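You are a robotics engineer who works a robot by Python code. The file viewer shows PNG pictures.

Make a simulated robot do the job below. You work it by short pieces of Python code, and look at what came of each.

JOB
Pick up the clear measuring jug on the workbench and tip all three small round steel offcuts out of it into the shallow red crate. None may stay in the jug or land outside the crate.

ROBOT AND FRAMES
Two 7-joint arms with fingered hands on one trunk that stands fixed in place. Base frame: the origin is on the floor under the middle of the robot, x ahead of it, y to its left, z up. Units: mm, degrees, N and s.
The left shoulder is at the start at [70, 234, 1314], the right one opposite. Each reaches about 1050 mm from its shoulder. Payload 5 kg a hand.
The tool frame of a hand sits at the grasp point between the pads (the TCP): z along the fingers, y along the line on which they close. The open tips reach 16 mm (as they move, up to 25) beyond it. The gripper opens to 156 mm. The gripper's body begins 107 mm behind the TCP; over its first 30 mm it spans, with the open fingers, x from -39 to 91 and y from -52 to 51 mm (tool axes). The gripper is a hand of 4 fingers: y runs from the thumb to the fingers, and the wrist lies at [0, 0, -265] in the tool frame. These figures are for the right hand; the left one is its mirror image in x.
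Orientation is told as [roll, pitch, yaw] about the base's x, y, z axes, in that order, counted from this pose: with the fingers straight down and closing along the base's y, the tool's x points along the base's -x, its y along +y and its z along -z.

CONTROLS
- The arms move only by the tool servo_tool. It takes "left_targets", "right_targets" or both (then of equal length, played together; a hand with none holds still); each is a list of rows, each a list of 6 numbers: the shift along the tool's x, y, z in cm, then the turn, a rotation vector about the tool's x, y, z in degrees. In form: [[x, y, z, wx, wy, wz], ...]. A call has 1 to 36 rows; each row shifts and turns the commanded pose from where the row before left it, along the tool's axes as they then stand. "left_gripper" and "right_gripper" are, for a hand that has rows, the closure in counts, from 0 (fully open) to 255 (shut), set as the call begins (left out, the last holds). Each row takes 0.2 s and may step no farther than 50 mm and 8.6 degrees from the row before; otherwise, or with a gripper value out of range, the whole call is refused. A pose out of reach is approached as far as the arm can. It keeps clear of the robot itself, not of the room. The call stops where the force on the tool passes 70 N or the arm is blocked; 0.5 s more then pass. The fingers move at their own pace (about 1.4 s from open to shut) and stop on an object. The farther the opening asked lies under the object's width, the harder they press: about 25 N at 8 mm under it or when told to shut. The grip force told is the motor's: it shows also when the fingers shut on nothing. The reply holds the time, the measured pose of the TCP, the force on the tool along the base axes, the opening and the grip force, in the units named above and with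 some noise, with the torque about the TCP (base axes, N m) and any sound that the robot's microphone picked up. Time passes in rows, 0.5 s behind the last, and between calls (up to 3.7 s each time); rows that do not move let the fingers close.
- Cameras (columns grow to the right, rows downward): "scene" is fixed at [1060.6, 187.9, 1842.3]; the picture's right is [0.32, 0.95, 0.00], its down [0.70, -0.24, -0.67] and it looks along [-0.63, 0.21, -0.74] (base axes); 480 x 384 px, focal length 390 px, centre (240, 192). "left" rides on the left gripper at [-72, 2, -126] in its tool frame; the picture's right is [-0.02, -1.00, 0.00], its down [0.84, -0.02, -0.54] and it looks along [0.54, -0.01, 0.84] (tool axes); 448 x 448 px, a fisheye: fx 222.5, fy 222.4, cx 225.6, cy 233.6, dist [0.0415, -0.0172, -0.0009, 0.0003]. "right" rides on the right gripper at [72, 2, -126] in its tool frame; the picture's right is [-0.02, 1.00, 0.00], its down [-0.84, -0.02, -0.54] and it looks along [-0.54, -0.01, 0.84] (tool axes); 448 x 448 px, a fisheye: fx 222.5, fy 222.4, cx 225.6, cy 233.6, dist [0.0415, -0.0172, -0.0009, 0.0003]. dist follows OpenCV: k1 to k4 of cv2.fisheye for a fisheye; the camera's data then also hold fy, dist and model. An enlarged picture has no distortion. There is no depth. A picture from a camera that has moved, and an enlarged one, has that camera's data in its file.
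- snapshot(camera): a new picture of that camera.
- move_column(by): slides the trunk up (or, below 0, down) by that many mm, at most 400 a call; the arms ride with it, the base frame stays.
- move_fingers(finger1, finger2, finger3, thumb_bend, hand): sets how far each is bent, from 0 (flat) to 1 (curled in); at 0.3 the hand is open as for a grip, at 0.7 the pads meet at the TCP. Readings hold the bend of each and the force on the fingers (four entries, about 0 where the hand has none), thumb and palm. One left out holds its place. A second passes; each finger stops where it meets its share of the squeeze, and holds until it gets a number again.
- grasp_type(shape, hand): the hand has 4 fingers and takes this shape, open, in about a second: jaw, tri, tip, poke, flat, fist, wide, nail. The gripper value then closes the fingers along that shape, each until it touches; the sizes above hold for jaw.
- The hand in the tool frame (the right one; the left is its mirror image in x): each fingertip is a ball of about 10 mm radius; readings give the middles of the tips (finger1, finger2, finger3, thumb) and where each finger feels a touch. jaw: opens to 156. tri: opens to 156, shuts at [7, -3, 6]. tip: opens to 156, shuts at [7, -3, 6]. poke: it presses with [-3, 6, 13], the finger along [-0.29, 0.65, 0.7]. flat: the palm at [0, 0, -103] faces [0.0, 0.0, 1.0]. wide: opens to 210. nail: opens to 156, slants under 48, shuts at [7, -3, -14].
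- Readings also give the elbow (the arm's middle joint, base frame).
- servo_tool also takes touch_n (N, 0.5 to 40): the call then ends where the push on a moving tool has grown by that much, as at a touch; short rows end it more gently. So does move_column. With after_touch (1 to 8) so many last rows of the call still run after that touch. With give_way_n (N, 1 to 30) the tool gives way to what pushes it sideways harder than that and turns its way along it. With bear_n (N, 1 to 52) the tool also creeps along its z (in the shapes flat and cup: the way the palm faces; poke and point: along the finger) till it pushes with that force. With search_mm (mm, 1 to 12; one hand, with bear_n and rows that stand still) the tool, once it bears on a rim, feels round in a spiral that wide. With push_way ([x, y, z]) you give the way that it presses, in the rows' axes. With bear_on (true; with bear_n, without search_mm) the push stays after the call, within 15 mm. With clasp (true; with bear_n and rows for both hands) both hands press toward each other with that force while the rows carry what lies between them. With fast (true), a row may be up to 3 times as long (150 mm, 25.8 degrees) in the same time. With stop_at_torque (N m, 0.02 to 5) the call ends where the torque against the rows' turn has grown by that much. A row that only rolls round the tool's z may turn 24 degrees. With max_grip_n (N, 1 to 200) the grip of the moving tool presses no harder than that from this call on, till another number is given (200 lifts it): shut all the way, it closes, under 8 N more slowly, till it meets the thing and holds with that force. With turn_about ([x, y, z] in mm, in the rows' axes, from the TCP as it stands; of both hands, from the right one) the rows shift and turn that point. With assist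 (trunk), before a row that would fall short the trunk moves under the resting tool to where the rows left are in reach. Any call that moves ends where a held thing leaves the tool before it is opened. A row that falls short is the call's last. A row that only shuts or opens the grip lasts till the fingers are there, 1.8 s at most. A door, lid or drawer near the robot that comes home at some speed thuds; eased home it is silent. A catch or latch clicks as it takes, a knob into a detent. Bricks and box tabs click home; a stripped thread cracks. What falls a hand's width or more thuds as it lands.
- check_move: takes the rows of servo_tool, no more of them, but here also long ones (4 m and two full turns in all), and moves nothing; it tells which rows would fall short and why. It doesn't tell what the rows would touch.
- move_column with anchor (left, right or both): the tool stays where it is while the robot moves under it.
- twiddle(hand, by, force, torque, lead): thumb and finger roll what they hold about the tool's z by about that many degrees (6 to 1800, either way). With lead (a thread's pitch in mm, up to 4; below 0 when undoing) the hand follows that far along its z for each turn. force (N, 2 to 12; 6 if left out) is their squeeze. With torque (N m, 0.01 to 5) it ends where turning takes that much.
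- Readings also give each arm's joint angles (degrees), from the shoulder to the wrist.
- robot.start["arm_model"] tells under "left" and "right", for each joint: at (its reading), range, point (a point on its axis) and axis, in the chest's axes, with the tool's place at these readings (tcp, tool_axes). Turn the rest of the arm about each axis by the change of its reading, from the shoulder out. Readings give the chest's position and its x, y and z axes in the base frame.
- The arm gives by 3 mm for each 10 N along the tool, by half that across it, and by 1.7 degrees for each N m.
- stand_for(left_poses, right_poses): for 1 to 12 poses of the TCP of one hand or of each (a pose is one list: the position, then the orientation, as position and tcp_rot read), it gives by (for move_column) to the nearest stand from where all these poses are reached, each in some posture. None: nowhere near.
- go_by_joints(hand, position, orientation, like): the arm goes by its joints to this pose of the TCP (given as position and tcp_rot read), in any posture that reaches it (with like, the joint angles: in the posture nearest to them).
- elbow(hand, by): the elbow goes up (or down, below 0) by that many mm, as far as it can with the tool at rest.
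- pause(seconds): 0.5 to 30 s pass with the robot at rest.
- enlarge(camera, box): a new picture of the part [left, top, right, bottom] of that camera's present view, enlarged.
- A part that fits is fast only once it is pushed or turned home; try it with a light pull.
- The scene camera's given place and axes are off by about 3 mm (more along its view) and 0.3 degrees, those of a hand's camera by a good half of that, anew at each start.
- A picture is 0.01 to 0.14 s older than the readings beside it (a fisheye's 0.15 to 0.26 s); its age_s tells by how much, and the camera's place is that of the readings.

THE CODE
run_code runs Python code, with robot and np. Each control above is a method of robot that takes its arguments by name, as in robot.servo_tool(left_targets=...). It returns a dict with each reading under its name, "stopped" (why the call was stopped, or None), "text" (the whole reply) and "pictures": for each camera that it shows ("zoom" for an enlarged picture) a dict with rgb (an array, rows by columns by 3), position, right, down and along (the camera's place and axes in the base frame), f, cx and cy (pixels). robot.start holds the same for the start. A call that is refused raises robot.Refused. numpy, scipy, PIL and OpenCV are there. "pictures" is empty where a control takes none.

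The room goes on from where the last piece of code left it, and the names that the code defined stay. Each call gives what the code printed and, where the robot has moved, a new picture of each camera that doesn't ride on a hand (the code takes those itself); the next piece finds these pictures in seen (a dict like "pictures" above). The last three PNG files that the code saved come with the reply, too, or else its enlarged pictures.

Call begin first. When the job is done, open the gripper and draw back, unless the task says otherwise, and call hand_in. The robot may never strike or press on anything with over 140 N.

Request:
begin()

```text
The code runs in /workdir/runs/start0.
time_s: 0.0
left_position: [320.7, 478.6, 1323.6]
left_tcp_rot: [0.0, 0.0, 0.0]
left_contact_force: [0.5, 0.0, -0.2]
left_moment: [0.0, 0.0, 0.01]
left_finger_gap: 156.0
left_grip_force: 0.0
left_shape: jaw
left_bend: [0.3, 0.3, 0.3, 0.3]
left_finger forces: [0.1, 0.0, 0.1, 0.1, 0.1, 0.0]
left_fingertips: [[-21.5, 87.8, 5.9], [21.9, 88.1, 5.4], [22.0, -87.4, 6.3], [-21.8, -87.4, 5.6]]
left_joint angles: [56.2, 126.3, -32.0, 112.7, -59.5, 107.6, -88.7]
left_elbow: [-73.0, 526.6, 1446.4]
right_position: [449.0, 49.9, 1333.4]
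right_tcp_rot: [0.0, 0.0, -0.1]
right_contact_force: [0.0, 0.2, -0.1]
right_moment: [-0.02, 0.0, 0.04]
right_finger_gap: 155.8
right_grip_force: 0.2
right_shape: jaw
right_bend: [0.3, 0.3, 0.3, 0.3]
right_finger forces: [0.1, 0.2, 0.0, 0.0, 0.0, 0.0]
right_fingertips: [[22.6, 87.7, 6.2], [-21.5, 86.4, 5.3], [-22.0, -87.4, 5.9], [21.7, -87.5, 5.7]]
right_joint angles: [103.1, 21.5, -62.3, 109.5, 114.5, -115.2, 6.6]
right_elbow: [394.9, -336.8, 1406.8]
trunk travel left (down, up): [-700.0, 240.0]
chest position: [-0.5, 1.2, 1314.1]
chest axes: [[1.0, -0.0002, -0.0001], [0.0002, 1.0, -0.0002], [0.0001, 0.0002, 1.0]]
at 0 s; pictures: scene
```

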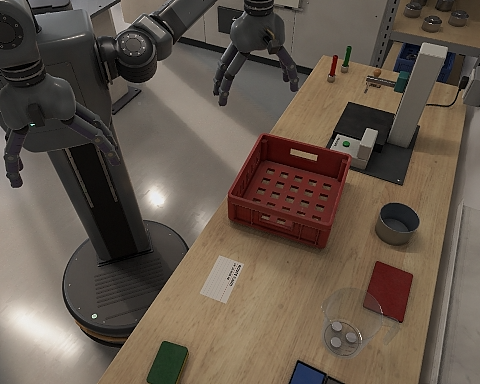

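```python
import numpy as np, cv2
from PIL import Image
print(robot.start.keys())
print(robot.start['arm_model'])
def save(p,name):
    Image.fromarray(p['rgb']).save(name)
r=robot.enlarge(camera='scene',box=[300,270,420,366]); print(r['text']); zj=r['pictures']['zoom']; save(zj,'zj.png')
print({k:v for k,v in zj.items() if k!='rgb'}, zj['rgb'].shape)
r=robot.enlarge(camera='scene',box=[210,120,370,260]); zc=r['pictures']['zoom']; save(zc,'zc.png')
r=robot.snapshot(camera='right'); pr=r['pictures']['right']; save(pr,'r.png')
print({k:v for k,v in pr.items() if k!='rgb'})
```

```text
dict_keys(['stopped', 'text', 'time_s', 'left_position', 'left_tcp_rot', 'left_contact_force', 'left_moment', 'left_finger_gap', 'left_grip_force', 'left_shape', 'left_bend', 'left_finger forces', 'left_fingertips', 'left_joint angles', 'left_elbow', 'right_position', 'right_tcp_rot', 'right_contact_force', 'right_moment', 'right_finger_gap', 'right_grip_force', 'right_shape', 'right_bend', 'right_finger forces', 'right_fingertips', 'right_joint angles', 'right_elbow', 'trunk travel left (down, up)', 'chest position', 'chest axes', 'pictures', 'arm_model'])
{'left': {'at': [56.18, 126.27, -32.03, 112.72, -59.49, 107.63, -88.69], 'range': [[-66.0, 170.0], [-23.0, 147.0], [-147.0, 147.0], [2.0, 144.0], [-164.0, 164.0], [-115.0, 115.0], [-172.0, 172.0]], 'point': [[69.9, 156.7, 0.1], [69.9, 233.3, 0.1], [18.1, 318.3, 34.9], [-75.7, 526.9, 131.2], [48.7, 552.3, 188.1], [321.0, 478.2, 275.2], [321.0, 478.2, 220.2]], 'axis': [[0.0, -1.0, -0.0002], [0.5565, -0.0002, 0.8308], [0.4915, -0.8062, -0.3294], [0.2728, 0.5017, -0.8209], [-0.9527, 0.0221, -0.3031], [0.0231, 0.9997, 0.0003], [-0.0001, -0.0003, 1.0]], 'slides': [False, False, False, False, False, False, False], 'tcp': [321.0, 478.2, 10.5], 'tool_axes':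 [[-1.0, 0.0002, -0.0001], [0.0002, 1.0, 0.0003], [0.0001, 0.0003, -1.0]]}, 'right': {'at': [103.13, 21.55, -62.31, 109.53, 114.49, -115.17, 6.57], 'range': [[-66.0, 170.0], [-23.0, 147.0], [-147.0, 147.0], [2.0, 144.0], [-164.0, 164.0], [-115.0, 115.0], [-172.0, 172.0]], 'point': [[69.9, -157.2, 0.1], [69.9, -233.8, 0.0], [165.4, -272.6, 22.3], [395.1, -335.9, 91.6], [411.4, -216.7, 161.4], [449.0, 49.4, 283.8], [449.0, 49.5, 228.8]], 'axis': [[0.0, -1.0, -0.0002], [0.2272, 0.0002, -0.9738], [0.9058, -0.3673, 0.2113], [-0.3674, -0.4323, 0.8235], [-0.1037, 0.8989, 0.4256], [0.9934, 0.1146, 0.0001], [0.0, 0.0004, -1.0]], 'slides': [False, False, False, False, False, False, False], 'tcp': [449.0, 49.6, 19.1], 'tool_axes': [[-1.0, -0.0002, 0.0], [-0.0002, 1.0, 0.0004], [0.0, 0.0004, -1.0]]}}
4.00 times; it has an f, cx and cy of its own
{'position': array([1060.6,  187.9, 1842.3]), 'right': array([0.3183, 0.948 , 0.    ]), 'down': array([ 0.704 , -0.2364, -0.6697]), 'along': array([-0.6348,  0.2132, -0.7427]), 'f': 1560.7, 'cx': -240.0, 'cy': -312.0, 'age_s': 0.087} (384, 480, 3)
{'position': array([ 378. ,   51.7, 1459.2]), 'right': array([2.440e-02, 9.997e-01, 1.000e-04]), 'down': array([ 0.8391, -0.0205,  0.5435]), 'along': array([ 0.5433, -0.0132, -0.8394]), 'f': 222.5, 'cx': 225.6, 'cy': 233.6, 'fy': 222.4, 'dist': array([ 0.0415, -0.0172, -0.0009,  0.0003]), 'model': 'fisheye', 'age_s': 0.228}
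at 0 s; pictures: zj.png, zc.png, r.png
```

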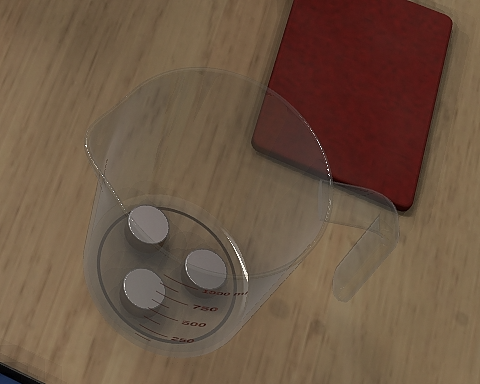

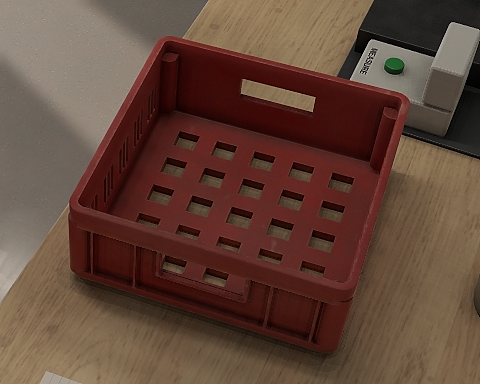

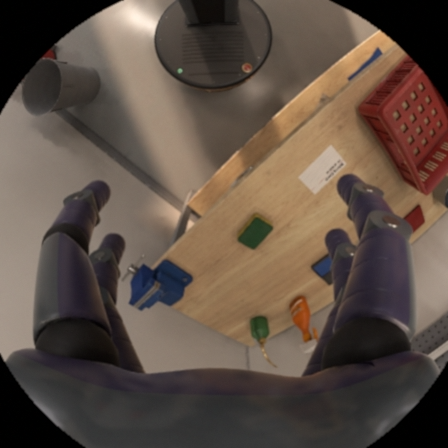

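```python
r=robot.snapshot(camera='left'); pl=r['pictures']['left']
print({k:v for k,v in pl.items() if k!='rgb'})
ps=robot.start['pictures']['scene']
def up(p,name,s=2):
    Image.fromarray(p['rgb']).resize((p['rgb'].shape[1]*s,p['rgb'].shape[0]*s),Image.LANCZOS).save(name)
up(pl,'l.png'); up(ps,'s.png')
def ray(p,u,v):
    if p.get('model')=='fisheye':
        K=np.array([[p['f'],0,p['cx']],[0,p['fy'],p['cy']],[0,0,1.]])
        q=cv2.fisheye.undistortPoints(np.array([[[u,v]]],float),K,np.array(p['dist'],float))[0,0]
        x,y=q
    else:
        x=(u-p['cx'])/p['f']; y=(v-p['cy'])/p.get('fy',p['f'])
    d=np.array(p['along'])+x*np.array(p['right'])+y*np.array(p['down'])
    return np.array(p['position'],float),d/np.linalg.norm(d)
def onz(p,u,v,z):
    o,d=ray(p,u,v); return o+d*(z-o[2])/d[2]
def proj(p,P):
    P=np.atleast_2d(P)-np.array(p['position'])
    c=np.stack([P@p['right'],P@p['down'],P@p['along']],1)
    if p.get('model')=='fisheye':
        rr=np.hypot(c[:,0],c[:,1]); th=np.arctan2(rr,c[:,2]); k=p['dist']
        td=th*(1+k[0]*th**2+k[1]*th**4+k[2]*th**6+k[3]*th**8)
        return np.stack([p['cx']+p['f']*td*c[:,0]/rr,p['cy']+p['fy']*td*c[:,1]/rr],1)
    return np.stack([p['cx']+p['f']*c[:,0]/c[:,2],p['cy']+p.get('fy',p['f'])*c[:,1]/c[:,2]],1)
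def tri(*obs):
    A=np.zeros((3,3));b=np.zeros(3);rs=[]
    for p,u,v in obs:
        o,d=ray(p,u,v); M=np.eye(3)-np.outer(d,d); A+=M;b+=M@o; rs.append((o,M))
    X=np.linalg.solve(A,b)
    return X,[round(np.linalg.norm(M@(X-o)),1) for o,M in rs]
np.set_printoptions(precision=1,suppress=True)
print(tri((ps,168,362),(pr,255,232)))
print(tri((ps,223,279),(pr,323,169)))
```

```text
{'position': array([ 393. ,  480.8, 1452.6]), 'right': array([ 0.024 , -0.9997, -0.    ]), 'down': array([-0.8389, -0.0201,  0.544 ]), 'along': array([-0.5439, -0.0131, -0.8391]), 'f': 222.5, 'cx': 225.6, 'cy': 233.6, 'fy': 222.4, 'dist': array([ 0.0415, -0.0172, -0.0009,  0.0003]), 'model': 'fisheye', 'age_s': 0.212}
(array([718.7, 128.9, 927.1]), [np.float64(1.7), np.float64(1.7)])
(array([539. , 314.1, 895.8]), [np.float64(0.3), np.float64(0.3)])
at 0 s; pictures: l.png, s.png
```

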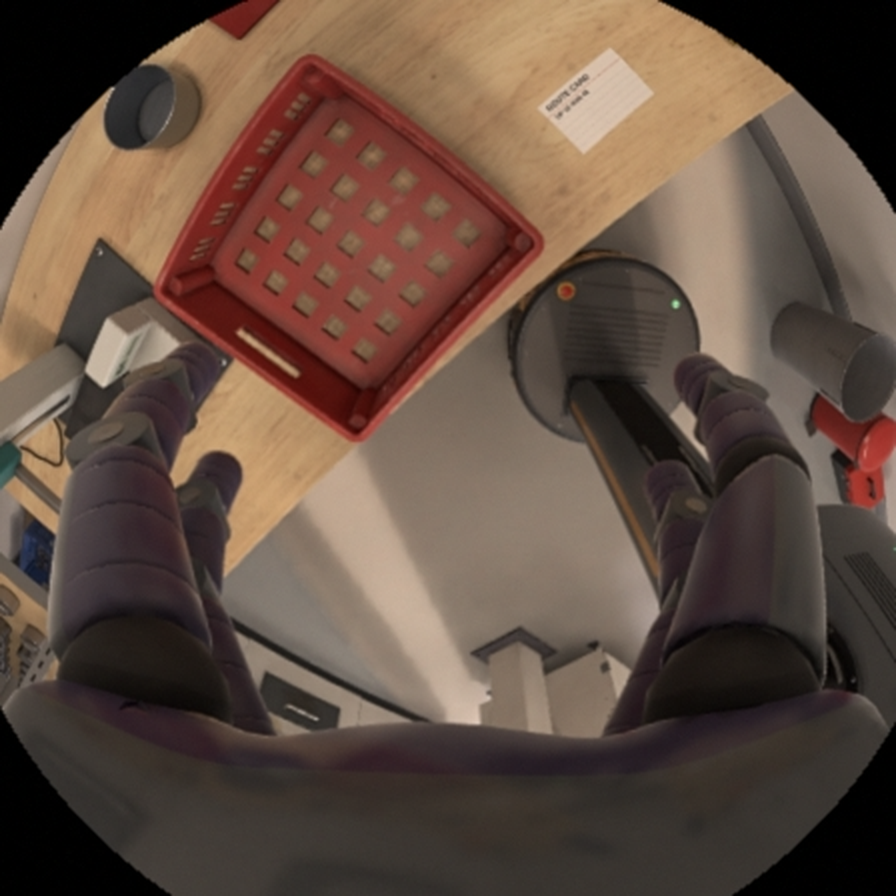

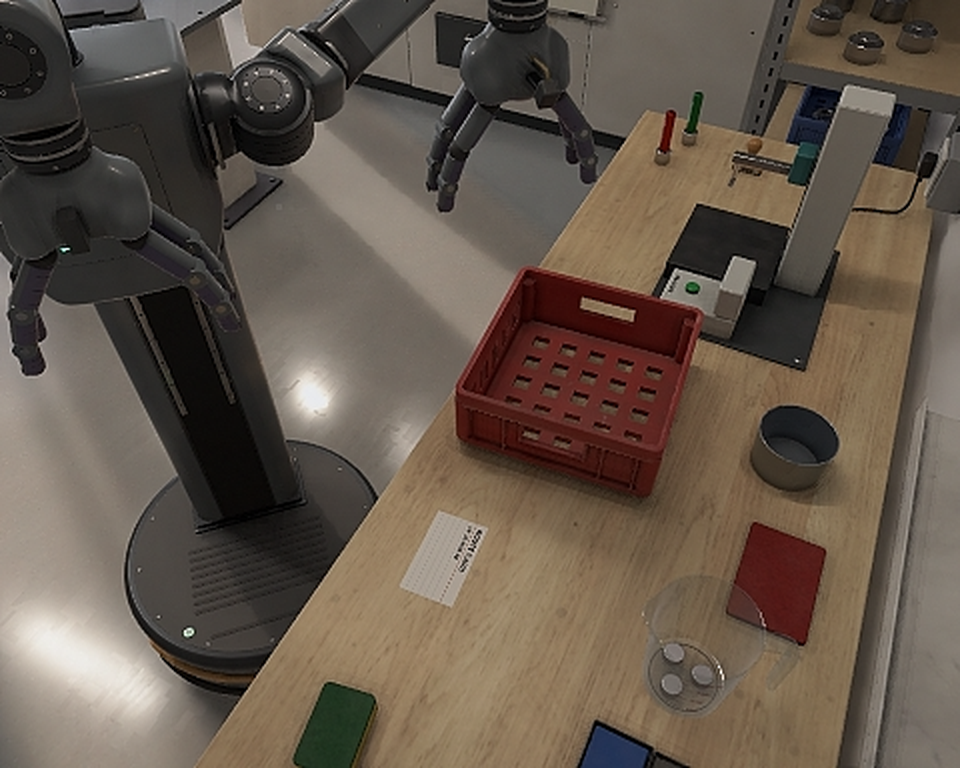

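```python
print('card', tri((ps,439/2,512/2),(pl,653/2,92/2)), tri((ps,488/2,528/2),(pl,583/2,153/2)), tri((ps,451/2,606/2),(pl,539/2,106/2)))
print('card', tri((ps,400/2,586/2),(pl,653/2,92/2)), tri((ps,439/2,512/2),(pl,583/2,153/2)), tri((ps,488/2,528/2),(pl,539/2,106/2)),tri((ps,451/2,606/2),(pl,611/2,48/2)))
for a,b in [((68,208),(544,240)),((166,35),(358,441)),((410,95),(153,291)),((353,296),(306,53))]:
    print('crate',tri((zc,*a),(pl,b[0]/2,b[1]/2)))
for uv in [(148,224),(205,269),(144,289)]:
    print('disc',onz(zj,*uv,910))
print('jug base',onz(zj,165,275,898), onz(zj,86,262,898),onz(zj,246,285,898))
for z in (1020,1040,1060):
    print(z,[onz(zj,*uv,z) for uv in [(86,145),(200,68),(331,190),(225,277),(397,230)]])
```

```text
card (array([ 535.9,  302.5, 1015.6]), [np.float64(7.7), np.float64(7.7)]) (array([491.1, 357.4, 895.3]), [np.float64(33.4), np.float64(33.4)]) (array([550.6, 337.9, 756.2]), [np.float64(23.1), np.float64(23.1)])
card (array([566.3, 246.3, 906. ]), [np.float64(2.8), np.float64(2.8)]) (array([471.2, 327.8, 902.3]), [np.float64(2.9), np.float64(2.9)]) (array([521.4, 383.5, 909. ]), [np.float64(2.8), np.float64(2.8)]) (array([613.9, 301. , 905.9]), [np.float64(2.3), np.float64(2.3)])
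crate (array([ 365.4,  389.1, 1022.2]), [np.float64(5.3), np.float64(5.3)])
crate (array([ 154.1,  573.6, 1037.4]), [np.float64(3.0), np.float64(3.0)])
crate (array([ 334.8,  791.1, 1036. ]), [np.float64(0.2), np.float64(0.2)])
crate (array([ 553.2,  613.2, 1018.9]), [np.float64(2.3), np.float64(2.3)])
disc [759.7 540.3 910. ]
disc [795.6 559.6 910. ]
disc [794.7 519.1 910. ]
jug base [787.7 539.5 898. ] [765.2 497.5 898. ] [808.8 583.  898. ]
1020 [array([ 743.4,  487.5, 1020. ]), array([ 721.4,  571.8, 1020. ]), array([ 810.1,  603.3, 1020. ]), array([ 834. ,  523.6, 1020. ]), array([ 841. ,  624.7, 1020. ])]
1040 [array([ 751.1,  480.2, 1040. ]), array([ 729.6,  562.5, 1040. ]), array([ 816.2,  593.2, 1040. ]), array([ 839.5,  515.5, 1040. ]), array([ 846.4,  614.1, 1040. ])]
1060 [array([ 758.8,  472.9, 1060. ]), array([ 737.9,  553.2, 1060. ]), array([ 822.3,  583.1, 1060. ]), array([ 845. ,  507.3, 1060. ]), array([ 851.7,  603.4, 1060. ])]
at 0 s; pictures: none, as the robot has not moved
```

```python
from scipy.spatial.transform import Rotation as Ro
from scipy.optimize import least_squares
R0=np.diag([-1.,1,-1])
def rpy2R(a): return Ro.from_euler('xyz',a,degrees=True).as_matrix()@R0
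def R2rpy(R): return Ro.from_matrix(R@R0.T).as_euler('xyz',degrees=True)
def rot(ax,deg): ax=np.array(ax,float); return Ro.from_rotvec(ax/np.linalg.norm(ax)*np.radians(deg)).as_matrix()
AM=robot.start['arm_model']['left']
lo,hi=np.array(AM['range']).T
def fk(q,chest=np.array([0,0,1314.])):
    R=np.eye(3);t=np.zeros(3);pts=[]
    for i in range(7):
        p=np.array(AM['point'][i]);Ri=rot(AM['axis'][i],q[i]-AM['at'][i])
        pts.append(R@p+t+chest)
        t=t+R@(p-Ri@p);R=R@Ri
    return R@np.array(AM['tcp'])+t+chest,R@np.array(AM['tool_axes']).T,pts
def ik(P,R,q0,cz=1314.,w=0.02):
    ch=np.array([0,0,cz])
    def f(q):
        p,r,_=fk(q,ch)
        return np.r_[p-P,Ro.from_matrix(r@R.T).as_rotvec()*300,w*(q-q0)]
    s=least_squares(f,np.clip(q0,lo+3,hi-3),bounds=(lo+2,hi-2))
    return s.x,np.linalg.norm(s.fun[:6])
st=robot.start
def cur(r=None):
    r=r or st
    return np.array(r['left_position']),rpy2R(r['left_tcp_rot'])
def rows_for(P0,Ra,way,step=40,ang=7):
    rows=[]
    for P1,Rb in way:
        P1=np.array(P1,float)
        rv=Ro.from_matrix(Ra.T@Rb).as_rotvec()
        n=max(1,int(np.ceil(max(np.linalg.norm(P1-P0)/step,np.degrees(np.linalg.norm(rv))/ang))))
        Rc=Ra
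        for i in range(n):
            rows.append([float(x) for x in np.r_[Rc.T@(P1-P0)/n/10,np.degrees(rv)/n]])
            Rc=Rc@Ro.from_rotvec(rv/n).as_matrix()
        P0,Ra=P1,Rb
    return rows
def brief(r):
    print('stopped',r['stopped'])
    for k in ['time_s','left_position','left_tcp_rot','left_contact_force','left_moment','left_finger_gap','left_grip_force','left_finger forces','left_joint angles','left_elbow','chest position']:
        if k in r: print(' ',k,r[k])
    for l in r['text'].split('\n'):
        if not l.startswith(('left_','right_','time_s','chest','trunk travel')): print('  >',l)
def go(way,step=40,ang=7,quiet=False,**kw):
    global st
    rows=rows_for(*cur(),way,step,ang)
    for i in range(0,len(rows),36):
        st=robot.servo_tool(left_targets=rows[i:i+36],**kw)
        if st['stopped']: break
    if not quiet or st['stopped']: brief(st)
    return st
def chk(way):
    r=robot.check_move(left_targets=rows_for(*cur(),way,150,25)); print(r['text'])
def hand(az,down): return rpy2R([0,-(90-down),az])
q=np.array(AM['at'])
for cz in (1314,1214,1414):
  for az in (10,25,40,55):
    qq,e=ik(np.array([785,537,980.]),hand(az,15),q,cz)
    print(cz,az,qq,round(e,1),fk(qq,np.array([0,0,cz]))[2][3])
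print('edge',onz(ps,200/2,766/2,902),onz(ps,648/2,112/2,902),'far',onz(ps,838/2,766/2,902),onz(ps,935/2,215/2,902))
print('blue',onz(ps,596/2,722/2,912),onz(ps,654/2,752/2,912),'green',onz(ps,168,362,920),'can',onz(ps,398,216,965),'book',onz(ps,728/2,612/2,912),onz(ps,806/2,642/2,912))
print('stand base',onz(ps,345,150,950),'top of col',onz(ps,434,50,1250))
```

```text
1314 10 [   1.1   42.9    7.1   85.3 -142.7   17.6  -84.7] 0.0 [ 107.5  475.7 1060.3]
1314 25 [  16.9   -8.4   41.2   90.2 -162.    27.6 -126.5] 0.1 [195.4 203.3 985.6]
1314 40 [ 107.7   45.9 -145.    86.4 -162.    63.4   36.8] 6.8 [ 323.8  472.7 1367.2]
1314 55 [  91.5   47.6 -120.4   78.4 -162.    77.4   26.4] 0.0 [ 328.2  473.7 1304.3]
1214 10 [   1.9   56.9    5.8   94.1 -145.9   26.1  -66.4] 0.0 [ 109.   529.4 1026. ]
1214 25 [ 126.8   66.  -145.    98.1 -162.    45.7   11.9] 24.5 [ 214.3  546.6 1288.7]
1214 40 [ 116.6   58.  -138.    95.2 -162.    64.5   21.4] 0.1 [ 264.   519.6 1284.4]
1214 55 [  96.7   55.6 -112.1   86.9 -162.    81.1   14.6] 0.0 [ 293.5  506.  1228.1]
1414 10 [   4.    39.4   -4.2   69.2 -106.6    0.4 -122.3] 0.1 [ 121.5  454.6 1144. ]
1414 25 [   9.2    4.6   29.2   77.8 -162.    13.8 -109.2] 0.0 [ 154.1  277.5 1074.2]
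1414 40 [  93.6   36.5 -145.    73.1 -162.    62.    46. ] 13.4 [ 364.8  427.  1406. ]
1414 55 [  82.    38.1 -124.    65.  -162.    72.8   35.5] 0.0 [ 357.8  428.8 1355.2]
edge [705.4 -25.2 902. ] [-438.  1110.5  902. ] far [934.  655.5 902. ] [ 114.  1473.4  902. ]
blue [806.1 414.7 912. ] [856.8 463.1 912. ] green [715.7 130.2 920. ] can [542.9 839.8 965. ] book [735.4 629.5 912. ] [800.9 700.3 912. ]
stand base [229.1 844.9 950. ] top of col [ 190.8 1102.6 1250. ]
at 0 s; pictures: none, as the robot has not moved
```

```python
rng=np.random.default_rng(0)
def sols(P,R,cz=1314.,n=25):
    out=[]
    for i in range(n):
        q0=rng.uniform(lo,hi)
        qq,e=ik(P,R,q0,cz,w=0.001)
        if e<1: out.append((qq,fk(qq,np.array([0,0,cz]))[2][3],np.min(np.minimum(qq-lo,hi-qq))))
    out.sort(key=lambda s:s[1][2])
    for s in out:
        if s[2]>8: print('  ',s[0],s[1],round(s[2]))
for az,dn in ((40,20),(55,20)):
    print(az,dn); sols(np.array([785,537,980.]),hand(az,dn))
chk([([620,420,1150],hand(35,30))])
chk([([620,420,1150],hand(35,30)),([700,465,1020],hand(40,20)),([785,537,980],hand(40,20))])
```

```text
40 20
   [ 13.9  10.2   3.3  84.3 -41.1 -45.4 144. ] [184.6 297.5 986.5] 28
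   [  49.1   63.3  -78.2   89.5   -7.9  -62.8 -161.6] [ 215.6  532.7 1197.1] 10
   [  71.2   64.4 -106.1   90.4   -2.4  -63.  -152.6] [ 237.5  536.7 1247.5] 19
55 20
   [ 21.   10.4  -2.7  74.7 -52.3 -59.6 160.7] [ 224.3  295.1 1002.8] 11
   [ 23.5  -8.6  26.2  91.1 125.2  46.9 -53.1] [ 236.6  195.  1005.4] 14
   [  96.2   47.4 -124.7   78.2 -154.3   73.6   24.9] [ 328.2  473.7 1323.6] 10
every row is in reach
left fingertips at the last pose, as now bent (base frame): [[583.0, 501.0, 1167.0], [565.0, 489.0, 1129.0], [666.0, 344.0, 1129.0], [684.0, 357.0, 1167.0]]
every row is in reach
left fingertips at the last pose, as now bent (base frame): [[739.0, 613.0, 1000.0], [727.0, 603.0, 958.0], [841.0, 468.0, 958.0], [852.0, 478.0, 1000.0]]
at 0 s; pictures: scene
```

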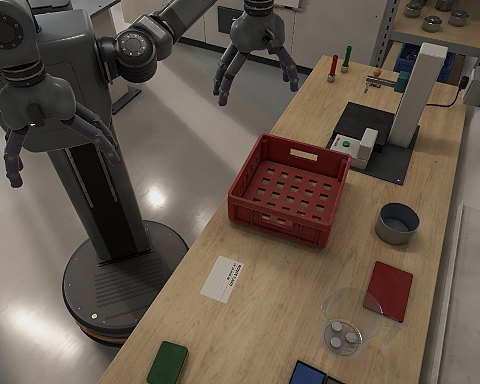

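```python
r=robot.servo_tool(right_targets=[[0,-4,0,0,0,0]]*5); print(r['stopped'],r['right_position']); st=r
go([([640,430,1200],hand(35,35))])
r=robot.snapshot(camera='left'); p1=r['pictures']['left']; up(p1,'l.png')
```

```text
None [449.5, -150.4, 1332.7]
stopped None
  time_s 5.3
  left_position [640.0, 430.0, 1200.5]
  left_tcp_rot [0.3, -54.9, 34.7]
  left_contact_force [0.2, 0.9, 0.2]
  left_moment [0.04, 0.01, 0.02]
  left_finger_gap 156.0
  left_grip_force 0.1
  left_finger forces [0.0, 0.0, 0.0, 0.0, 0.0, 0.1]
  left_joint angles [-9.1, 121.5, 12.1, 120.7, -119.6, 64.1, -0.6]
  left_elbow [132.3, 530.1, 1495.4]
  chest position [-0.3, 0.8, 1315.0]
  > left joints allow a turn about the tool's z of: [180.0, -180.0]
at 5 s; pictures: scene, l.png
```

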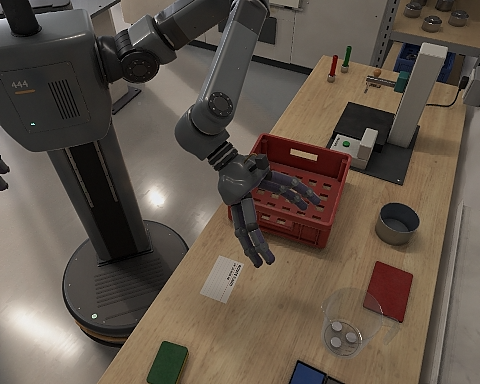

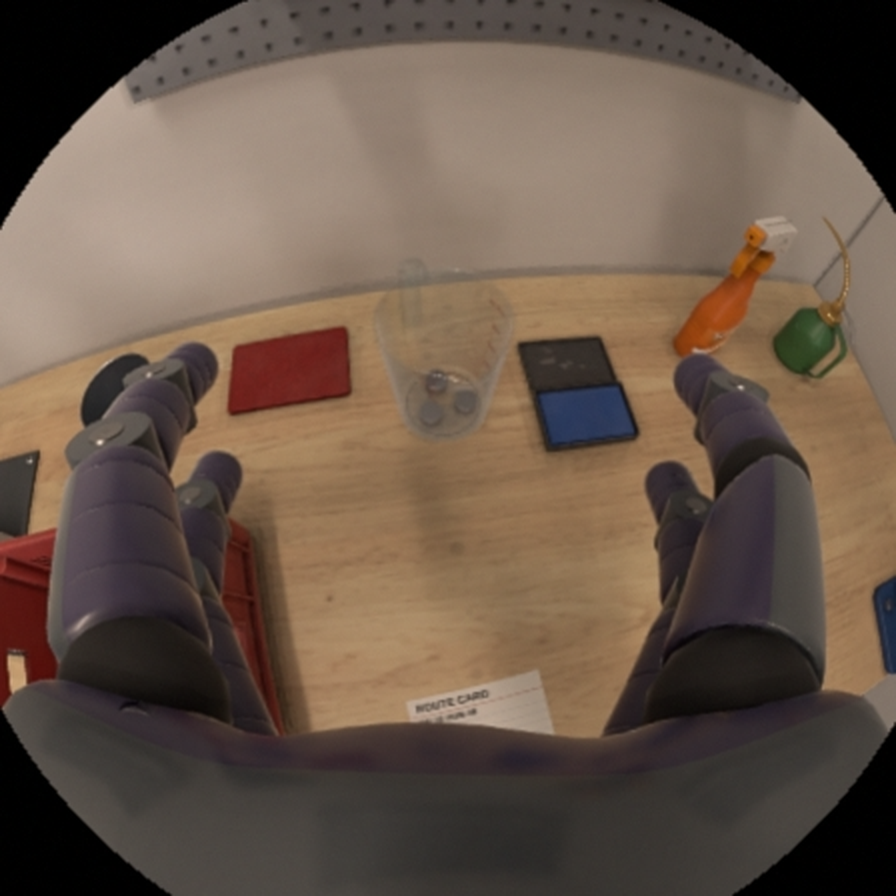

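```python
r=robot.enlarge(camera='left',box=[170,118,275,228]); z1=r['pictures']['zoom']; up(z1,'z1.png')
print({k:v for k,v in z1.items() if k!='rgb'},z1['rgb'].shape)
r=robot.enlarge(camera='scene',box=[312,282,408,362]); zj2=r['pictures']['zoom']; up(zj2,'zj2.png')
print({k:v for k,v in zj2.items() if k!='rgb'},zj2['rgb'].shape)
```

```text
{'position': array([ 588.,  395., 1331.]), 'right': array([ 0.6, -0.8,  0. ]), 'down': array([-0.7, -0.5, -0.4]), 'along': array([ 0.3,  0.2, -0.9]), 'f': 810.6, 'cx': 236.7, 'cy': 468.1, 'age_s': 0.209} (448, 448, 3)
{'position': array([1060.6,  187.9, 1842.3]), 'right': array([0.3, 0.9, 0. ]), 'down': array([ 0.7, -0.2, -0.7]), 'along': array([-0.6,  0.2, -0.7]), 'f': 1872.9, 'cx': -336.0, 'cy': -432.0, 'age_s': 0.085} (384, 480, 3)
at 5 s; pictures: z1.png, zj2.png
```

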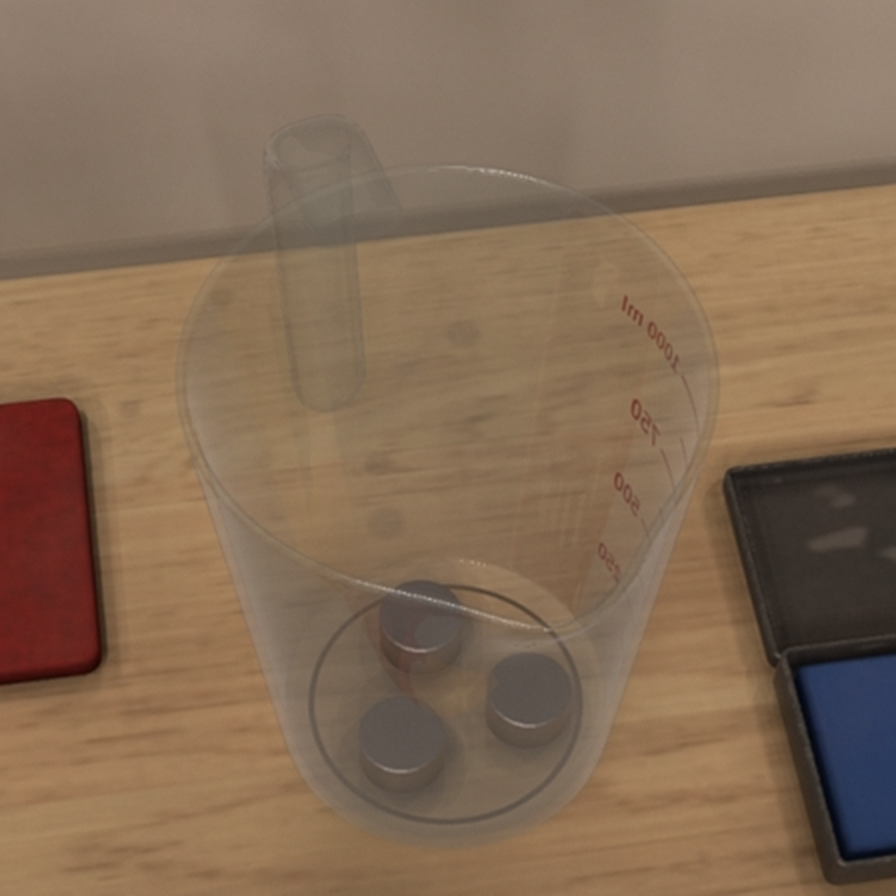

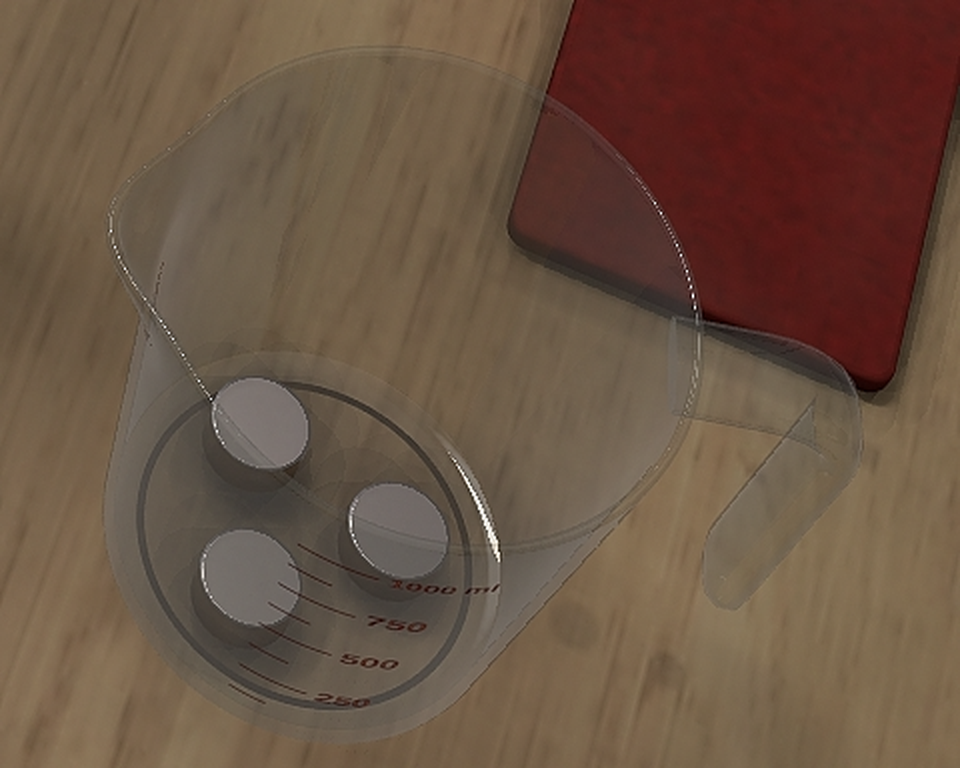

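```python
def T(a,b): return tri((z1,a[0]/2,a[1]/2),(zj2,b[0]/2,b[1]/2))
print('discs',T((401,735),(260,423)),T((421,617),(398,530)),T((529,691),(250,577)))
print('spout',T((562,636),(109,222)))
print('handle end',T((330,400),(722,592)))
print('book corner',T((100,672),(508,232)),T((76,400),(886,384)))
def fitc(obs,x0):
    def f(x):
        e=[]
        for p,pts in obs:
            for u,v in pts:
                X=onz(p,u/2,v/2,x[2]); e.append(np.hypot(X[0]-x[0],X[1]-x[1])-x[3])
        return e
    s=least_squares(f,x0); return s.x,np.abs(s.fun).max()
print('ring',fitc([(z1,[(311,705),(446,823),(579,705),(446,586)]),(zj2,[(141,515),(468,570),(340,708),(270,383)])],[785,537,905,40]))
print('rim',fitc([(z1,[(178,385),(460,166),(718,370),(250,238),(640,228),(230,510)]),(zj2,[(380,46),(550,97),(702,330),(640,495),(480,553),(650,185)])],[785,537,1040,55]))
print('base',fitc([(z1,[(446,846),(320,795),(575,795)]),(zj2,[(104,510),(340,743),(165,660)])],[785,537,902,48]))
```

```text
discs (array([763.6, 537.2, 921.7]), [np.float64(1.1), np.float64(1.1)]) (array([798.9, 556.4, 921.7]), [np.float64(0.9), np.float64(0.9)]) (array([797.5, 516.4, 921. ]), [np.float64(0.9), np.float64(0.9)])
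spout (array([ 749.7,  481.4, 1043.1]), [np.float64(1.4), np.float64(1.4)])
handle end (array([839.8, 620.2, 931.3]), [np.float64(1.6), np.float64(1.6)])
book corner (array([733.6, 628.6, 908.1]), [np.float64(0.1), np.float64(0.1)]) (array([803. , 696.4, 913.9]), [np.float64(0.3), np.float64(0.3)])
ring (array([788.7, 539.9, 903.9,  40.8]), np.float64(1.2085694267796185))
rim (array([ 788.6,  539.5, 1048.1,   59.3]), np.float64(0.6589858628887697))
base (array([789.7, 539.6, 910.9,  51.7]), np.float64(1.319844935879189))
at 5 s; pictures: none, as the robot has not moved
```

```python
J=np.array([788.6,539.6,903.]); 
AZ,DN=40,20
Rg=hand(AZ,DN); Pg=np.array([J[0],J[1],982.])
dh=np.array([np.cos(np.radians(AZ)),np.sin(np.radians(AZ)),0])
Ppre=Pg-150*dh+[0,0,40]
def sim(way,q,cz=1314.,P0=None,Ra=None,w=0.3):
    for P1,Rb in way:
        P0,Ra,_=fk(q,np.array([0,0,cz])); rv=Ro.from_matrix(Ra.T@Rb).as_rotvec(); n=12; m=999;em=0
        for i in range(1,n+1):
            q,e=ik(P0+(np.array(P1)-P0)*i/n,Ra@Ro.from_rotvec(rv*i/n).as_matrix(),q,cz,w=0.05)
            m=min(m,np.min(np.minimum(q-lo,hi-q)));em=max(em,e)
        pts=fk(q,np.array([0,0,cz]))[2]
        print('   ',q,'elb',pts[3],'wr',pts[5],'margin',round(m),'err',round(em,1))
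    return q
q=np.array(st['left_joint angles'])
qg=sim([(Ppre,Rg),(Pg,Rg),(Pg+[0,0,200],Rg)],q)
for g in (0,30,60,85):
  for cz in (1314,1450):
    print(g,cz)
    Rc=hand(g,20); Pc=np.array([350,600,1160.])
    sim([(Pc,Rc),(Pc-[0,0,50],Rc@rot([0,0,1],90)),(Pc-[0,0,100],Rc@rot([0,0,1],145))],qg,cz)
```

```text
[ -53.6  133.6   24.6  114.  -154.1   75.7   40.1] elb [ 290.4  478.5 1439.9] wr [ 483.1  283.3 1112.6] margin 10 err 0.0
    [ -64.   145.    18.9   85.2 -150.5   54.4   44.6] elb [ 347.7  426.2 1415.1] wr [ 598.   379.8 1072.6] margin 2 err 0.0
    [ -35.7  142.4   12.4   93.8 -133.7   49.6   23.5] elb [ 261.1  442.  1525. ] wr [ 598.   379.8 1272.6] margin 2 err 0.0
0 1314
    [  15.7  145.   -87.   118.  -106.5  -61.6  -57.3] elb [  -1.3  461.6 1573.7] wr [ 103.9  625.5 1196.7] margin 2 err 46.3
    [  13.6  145.   -87.4  120.8 -104.1  -58.7 -151.1] elb [   8.   461.6 1576.1] wr [ 101.5  605.1 1187.9] margin 2 err 10.7
    [  66.4  145.  -100.2  122.8 -161.3  -26.2 -170. ] elb [-179.3  461.3 1416.7] wr [ 115.6  617.  1149. ] margin 2 err 20.0
0 1450
    [  70.   145.  -107.4  122.4 -156.8  -25.7  -35.5] elb [-187.2  460.5 1533.1] wr [ 101.3  600.1 1250.6] margin 2 err 1.2
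    [  78.7  142.5 -116.2  118.5 -162.   -24.8 -127.1] elb [-188.7  470.6 1487.1] wr [ 101.3  600.  1200.6] margin 2 err 0.0
    [  71.8  134.4 -112.5  114.1 -162.   -24.2 -170. ] elb [-146.9  505.7 1508.2] wr [ 123.6  625.4 1199.2] margin 2 err 60.8
30 1314
    [  71.   145.   -82.5  142.  -151.9   29.6  -12.4] elb [-183.3  461.5 1405.9] wr [ 210.6  489.1 1243.6] margin 2 err 74.4
    [  70.5  145.   -89.5  142.  -162.    26.4  -96.4] elb [-183.6  461.7 1404.3] wr [ 193.4  496.2 1205.3] margin 2 err 60.5
    [  75.6  145.   -97.   142.  -162.    27.2 -157.1] elb [-191.8  461.5 1377.5] wr [ 186.7  487.5 1180. ] margin 2 err 54.2
30 1450
    [  80.7  145.  -104.3  138.9 -162.    23.9  -18. ] elb [-197.5  460.9 1486. ] wr [ 180.4  497.5 1289.1] margin 2 err 55.9
    [  87.9  145.  -114.2  133.1 -162.    18.3 -116.1] elb [-201.1  459.3 1446.6] wr [ 171.8  513.8 1244.4] margin 2 err 60.5
    [  88.6  145.  -118.6  129.6 -162.    13.8 -170. ] elb [-201.8  458.4 1441.2] wr [ 156.2  523.8 1216.5] margin 2 err 71.6
60 1314
    [  13.6  145.   -34.5  142.  -136.2   66.8   38.1] elb [  30.8  450.  1589.9] wr [ 293.9  402.8 1258.6] margin 2 err 60.2
    [  -9.8  145.   -27.7  142.  -145.1   74.2  -29.9] elb [ 146.3  447.3 1584.2] wr [ 280.2  391.8 1183.3] margin 2 err 49.6
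    [ -26.1  145.   -24.   142.  -151.9   80.2  -70.8] elb [ 219.9  445.8 1552.7] wr [ 252.   386.9 1131.2] margin 2 err 28.2
60 1450
    [ -34.   145.   -22.5  142.  -155.3   82.7   80.6] elb [ 251.9  445.1 1666. ] wr [ 232.6  385.2 1243.5] margin 2 err 8.5
    [ -47.6  145.   -17.2  137.5 -156.1   85.9   -2.7] elb [ 299.6  442.8 1617.3] wr [ 225.7  384.6 1200.6] margin 2 err 0.0
    [ -61.   145.   -11.1  130.7 -155.5   88.1  -53.4] elb [ 334.  440. 1560.] wr [ 225.7  384.6 1150.5] margin 2 err 0.0
85 1314
    [   0.5  145.   -21.1  139.2 -119.2   85.3   50.5] elb [  98.2  444.5 1595.5] wr [ 328.3  352.2 1250.6] margin 2 err 0.0
    [ -13.1  145.   -18.1  136.9 -121.1   84.3  -29.4] elb [ 164.3  443.1 1581.8] wr [ 328.4  352.2 1200.6] margin 2 err 0.0
    [ -26.7  145.   -14.2  133.4 -122.6   83.9  -75.7] elb [ 225.4  441.4 1553. ] wr [ 328.4  352.2 1150.6] margin 2 err 0.0
85 1450
    [ -30.2  131.9  -11.5  131.1 -131.3   92.6   66.8] elb [ 213.2  499.1 1632.9] wr [ 328.3  352.2 1250.6] margin 5 err 0.0
    [ -48.2  145.    -6.9  125.1 -124.6   83.9   -9.8] elb [ 304.6  438.1 1616.2] wr [ 328.4  352.2 1200.6] margin 2 err 0.0
    [ -59.6  145.    -2.5  119.1 -125.5   83.9  -60.8] elb [ 334.   436.  1567.2] wr [ 328.4  352.2 1150.5] margin 2 err 0.0
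at 5 s; pictures: none, as the robot has not moved
```

```python
Rc=hand(85,25); Pc=np.array([360,590,1160.])
chk([(Ppre,Rg),(Pg,Rg),(Pg+[0,0,180],Rg),(Pc,Rc),(Pc-[0,0,50],Rc@rot([0,0,1],90)),(Pc-[0,0,90],Rc@rot([0,0,1],155))])
r=robot.enlarge(camera='scene',box=[215,125,365,255]); zc2=r['pictures']['zoom']; up(zc2,'zc2.png')
up(zc,'zc.png')
Image.fromarray(pl['rgb'][15:235,65:285]).resize((880,880),Image.LANCZOS).save('lc.png')
```

```text
every row is in reach
left fingertips at the last pose, as now bent (base frame): [[450.0, 594.0, 1083.0], [433.0, 613.0, 1119.0], [271.0, 595.0, 1051.0], [289.0, 577.0, 1015.0]]
at 5 s; pictures: scene, zc2.png, zc.png, lc.png
```

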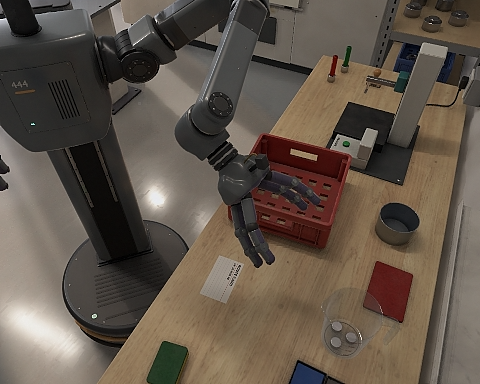

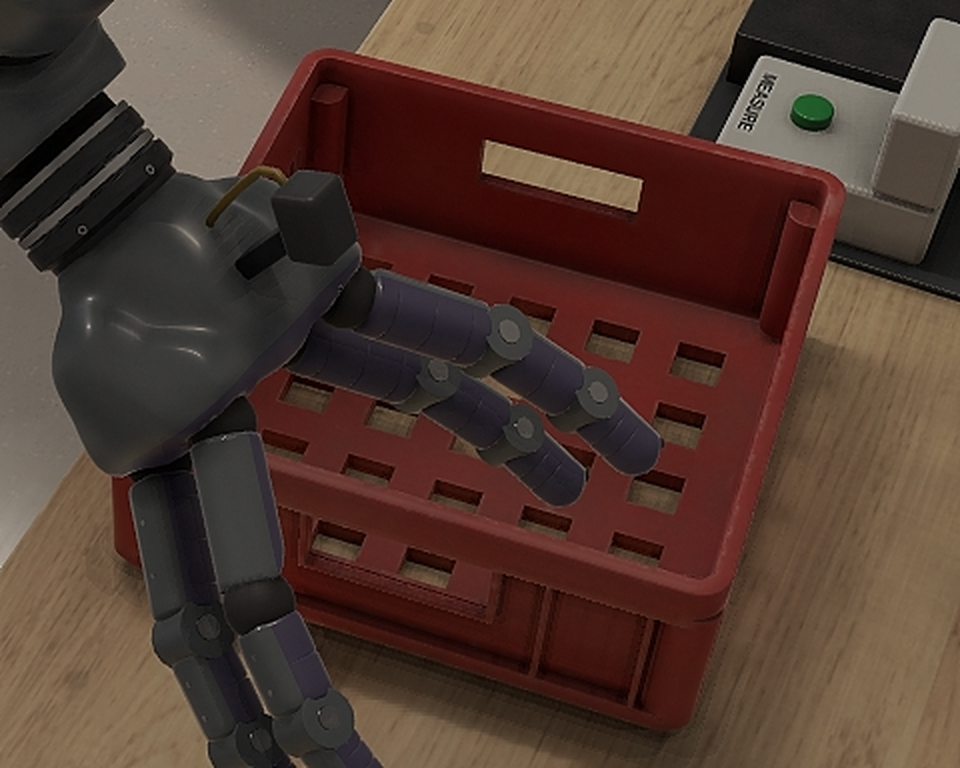

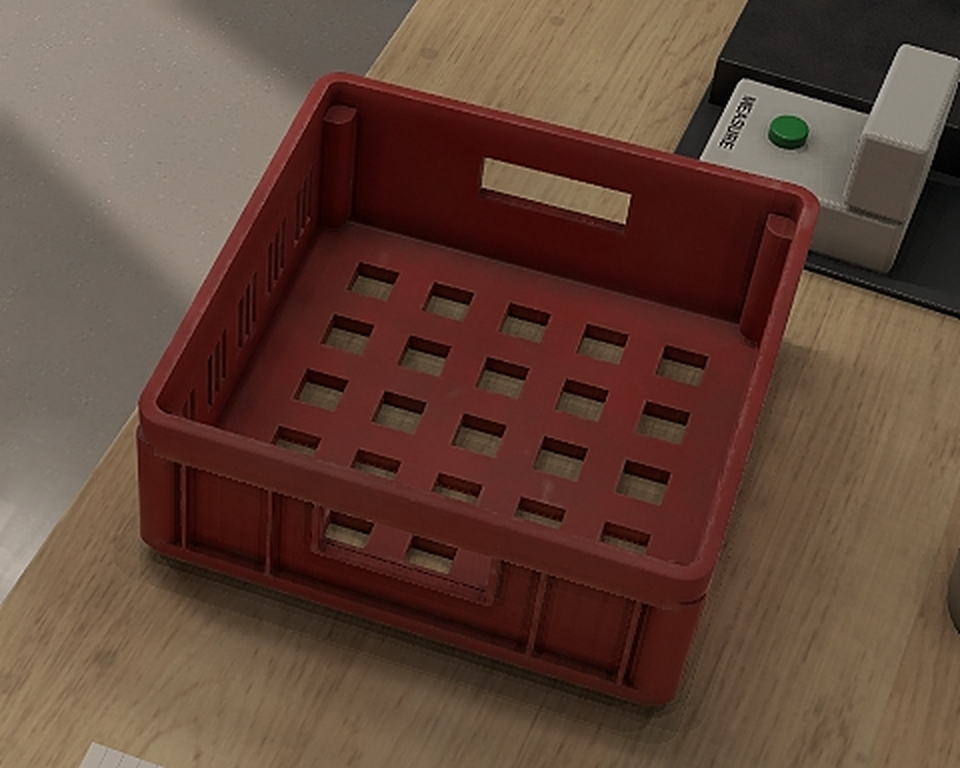

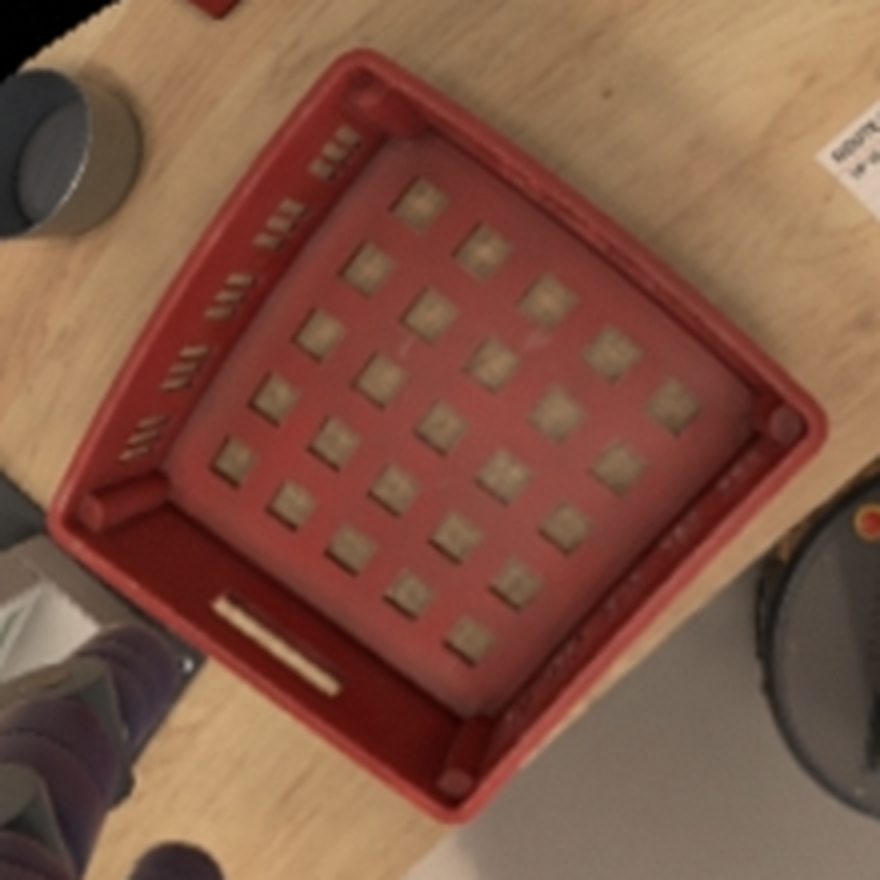

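```python
def TC(a,b): return tri((zc,a[0]/2,a[1]/2),(pl,65+(b[0]+.5)/4-.5,15+(b[1]+.5)/4-.5))
cor=[]
for a,b in [((147,417),(820,425)),((328,77),(455,818)),((812,196),(56,522)),((703,580),(358,55))]:
    X,e=TC(a,b); cor.append(X); print('rim',X,e)
cor=np.array(cor); print(cor.mean(0))
print('floor',TC((479,434),(441,427)),TC((684,366),(234,460)),TC((374,281),(467,640)))
print('hole',[onz(zc,u/2,v/2,913) for u,v in [(464,414),(506,425),(495,455),(452,444)]])
go([(Ppre,Rg)],step=25,ang=5)
r=robot.snapshot(camera='left'); p2=r['pictures']['left']; up(p2,'l.png')
```

```text
rim [ 363.8  394.1 1018.5] [np.float64(3.9), np.float64(3.9)]
rim [ 153.2  574.  1031.2] [np.float64(5.2), np.float64(5.2)]
rim [ 334.4  787.5 1032.4] [np.float64(0.1), np.float64(0.1)]
rim [ 548.2  611.8 1021.9] [np.float64(0.6), np.float64(0.6)]
[ 349.9  591.8 1026. ]
floor (array([353.3, 593. , 923.1]), [np.float64(3.4), np.float64(3.4)]) (array([343.8, 724.9, 925.3]), [np.float64(1.6), np.float64(1.6)]) (array([220.8, 582.4, 923.5]), [np.float64(4.5), np.float64(4.5)])
hole [array([328. , 591.9, 913. ]), array([343.6, 611.5, 913. ]), array([362.5, 596.3, 913. ]), array([347. , 576.3, 913. ])]
stopped None
  time_s 7.4
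  left_position [675.2, 444.4, 1022.0]
  left_tcp_rot [-0.3, -70.1, 40.2]
  left_contact_force [1.1, -0.1, -0.3]
  left_moment [0.02, 0.04, -0.02]
  left_finger_gap 156.0
  left_grip_force 0.0
  left_finger forces [0.0, 0.1, 0.1, 0.1, 0.0, 0.1]
  left_joint angles [-53.8, 133.4, 24.9, 113.8, -154.3, 75.7, 40.0]
  left_elbow [290.2, 480.2, 1440.8]
  chest position [0.0, 0.8, 1315.0]
  > left joints allow a turn about the tool's z of: [220.0, -140.0]
at 7 s; pictures: scene, l.png
```

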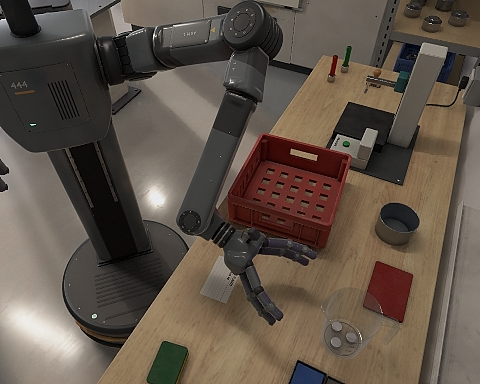

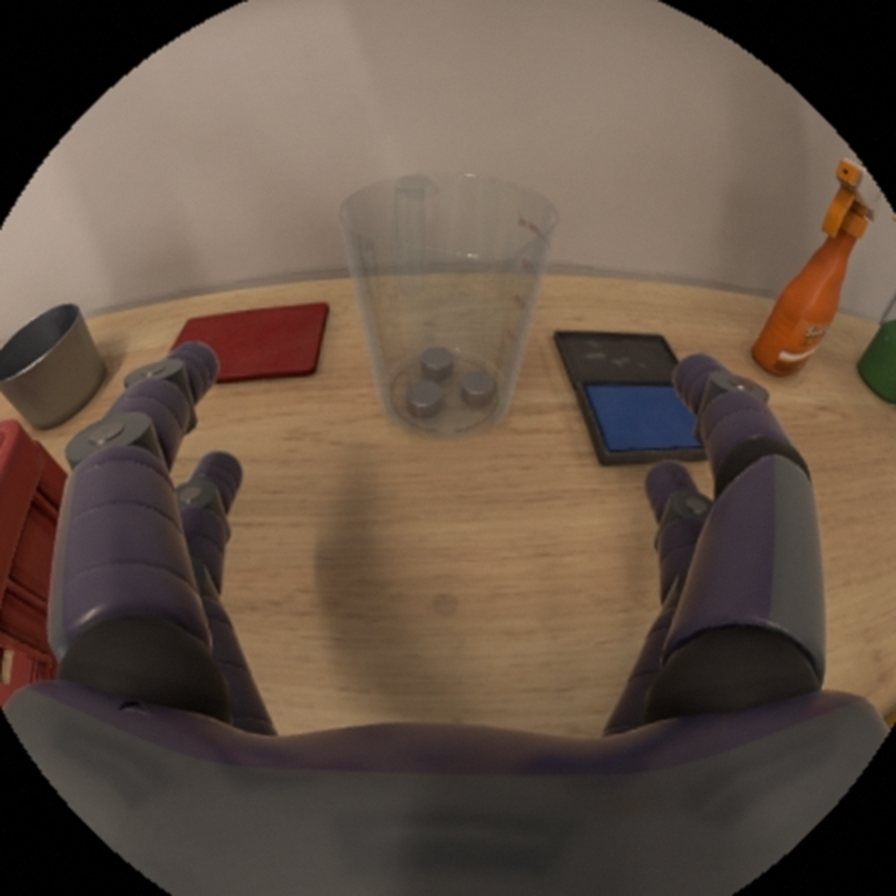

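```python
Pg=np.array([J[0],J[1],984.])-6*dh
go([(Pg-70*dh+[0,0,8],Rg)],step=20,quiet=True)
go([(Pg,Rg)],step=10,touch_n=4)
r=robot.snapshot(camera='left'); p3=r['pictures']['left']; up(p3,'l.png')
r=robot.enlarge(camera='scene',box=[270,250,420,370]); z=r['pictures']['zoom']; up(z,'z.png')
```

```text
stopped None
  time_s 12.0
  left_position [780.3, 534.8, 985.0]
  left_tcp_rot [0.0, -70.1, 40.0]
  left_contact_force [-0.4, 0.2, 0.0]
  left_moment [0.02, -0.02, 0.0]
  left_finger_gap 156.0
  left_grip_force 0.0
  left_finger forces [0.0, 0.0, 0.1, 0.0, 0.0, 0.1]
  left_joint angles [-65.5, 136.7, 27.3, 88.3, -155.2, 58.3, 37.7]
  left_elbow [323.6, 464.5, 1398.5]
  chest position [-0.2, 0.8, 1315.0]
  > left joints allow a turn about the tool's z of: [220.0, -130.0]
at 12 s; pictures: scene, l.png, z.png
```

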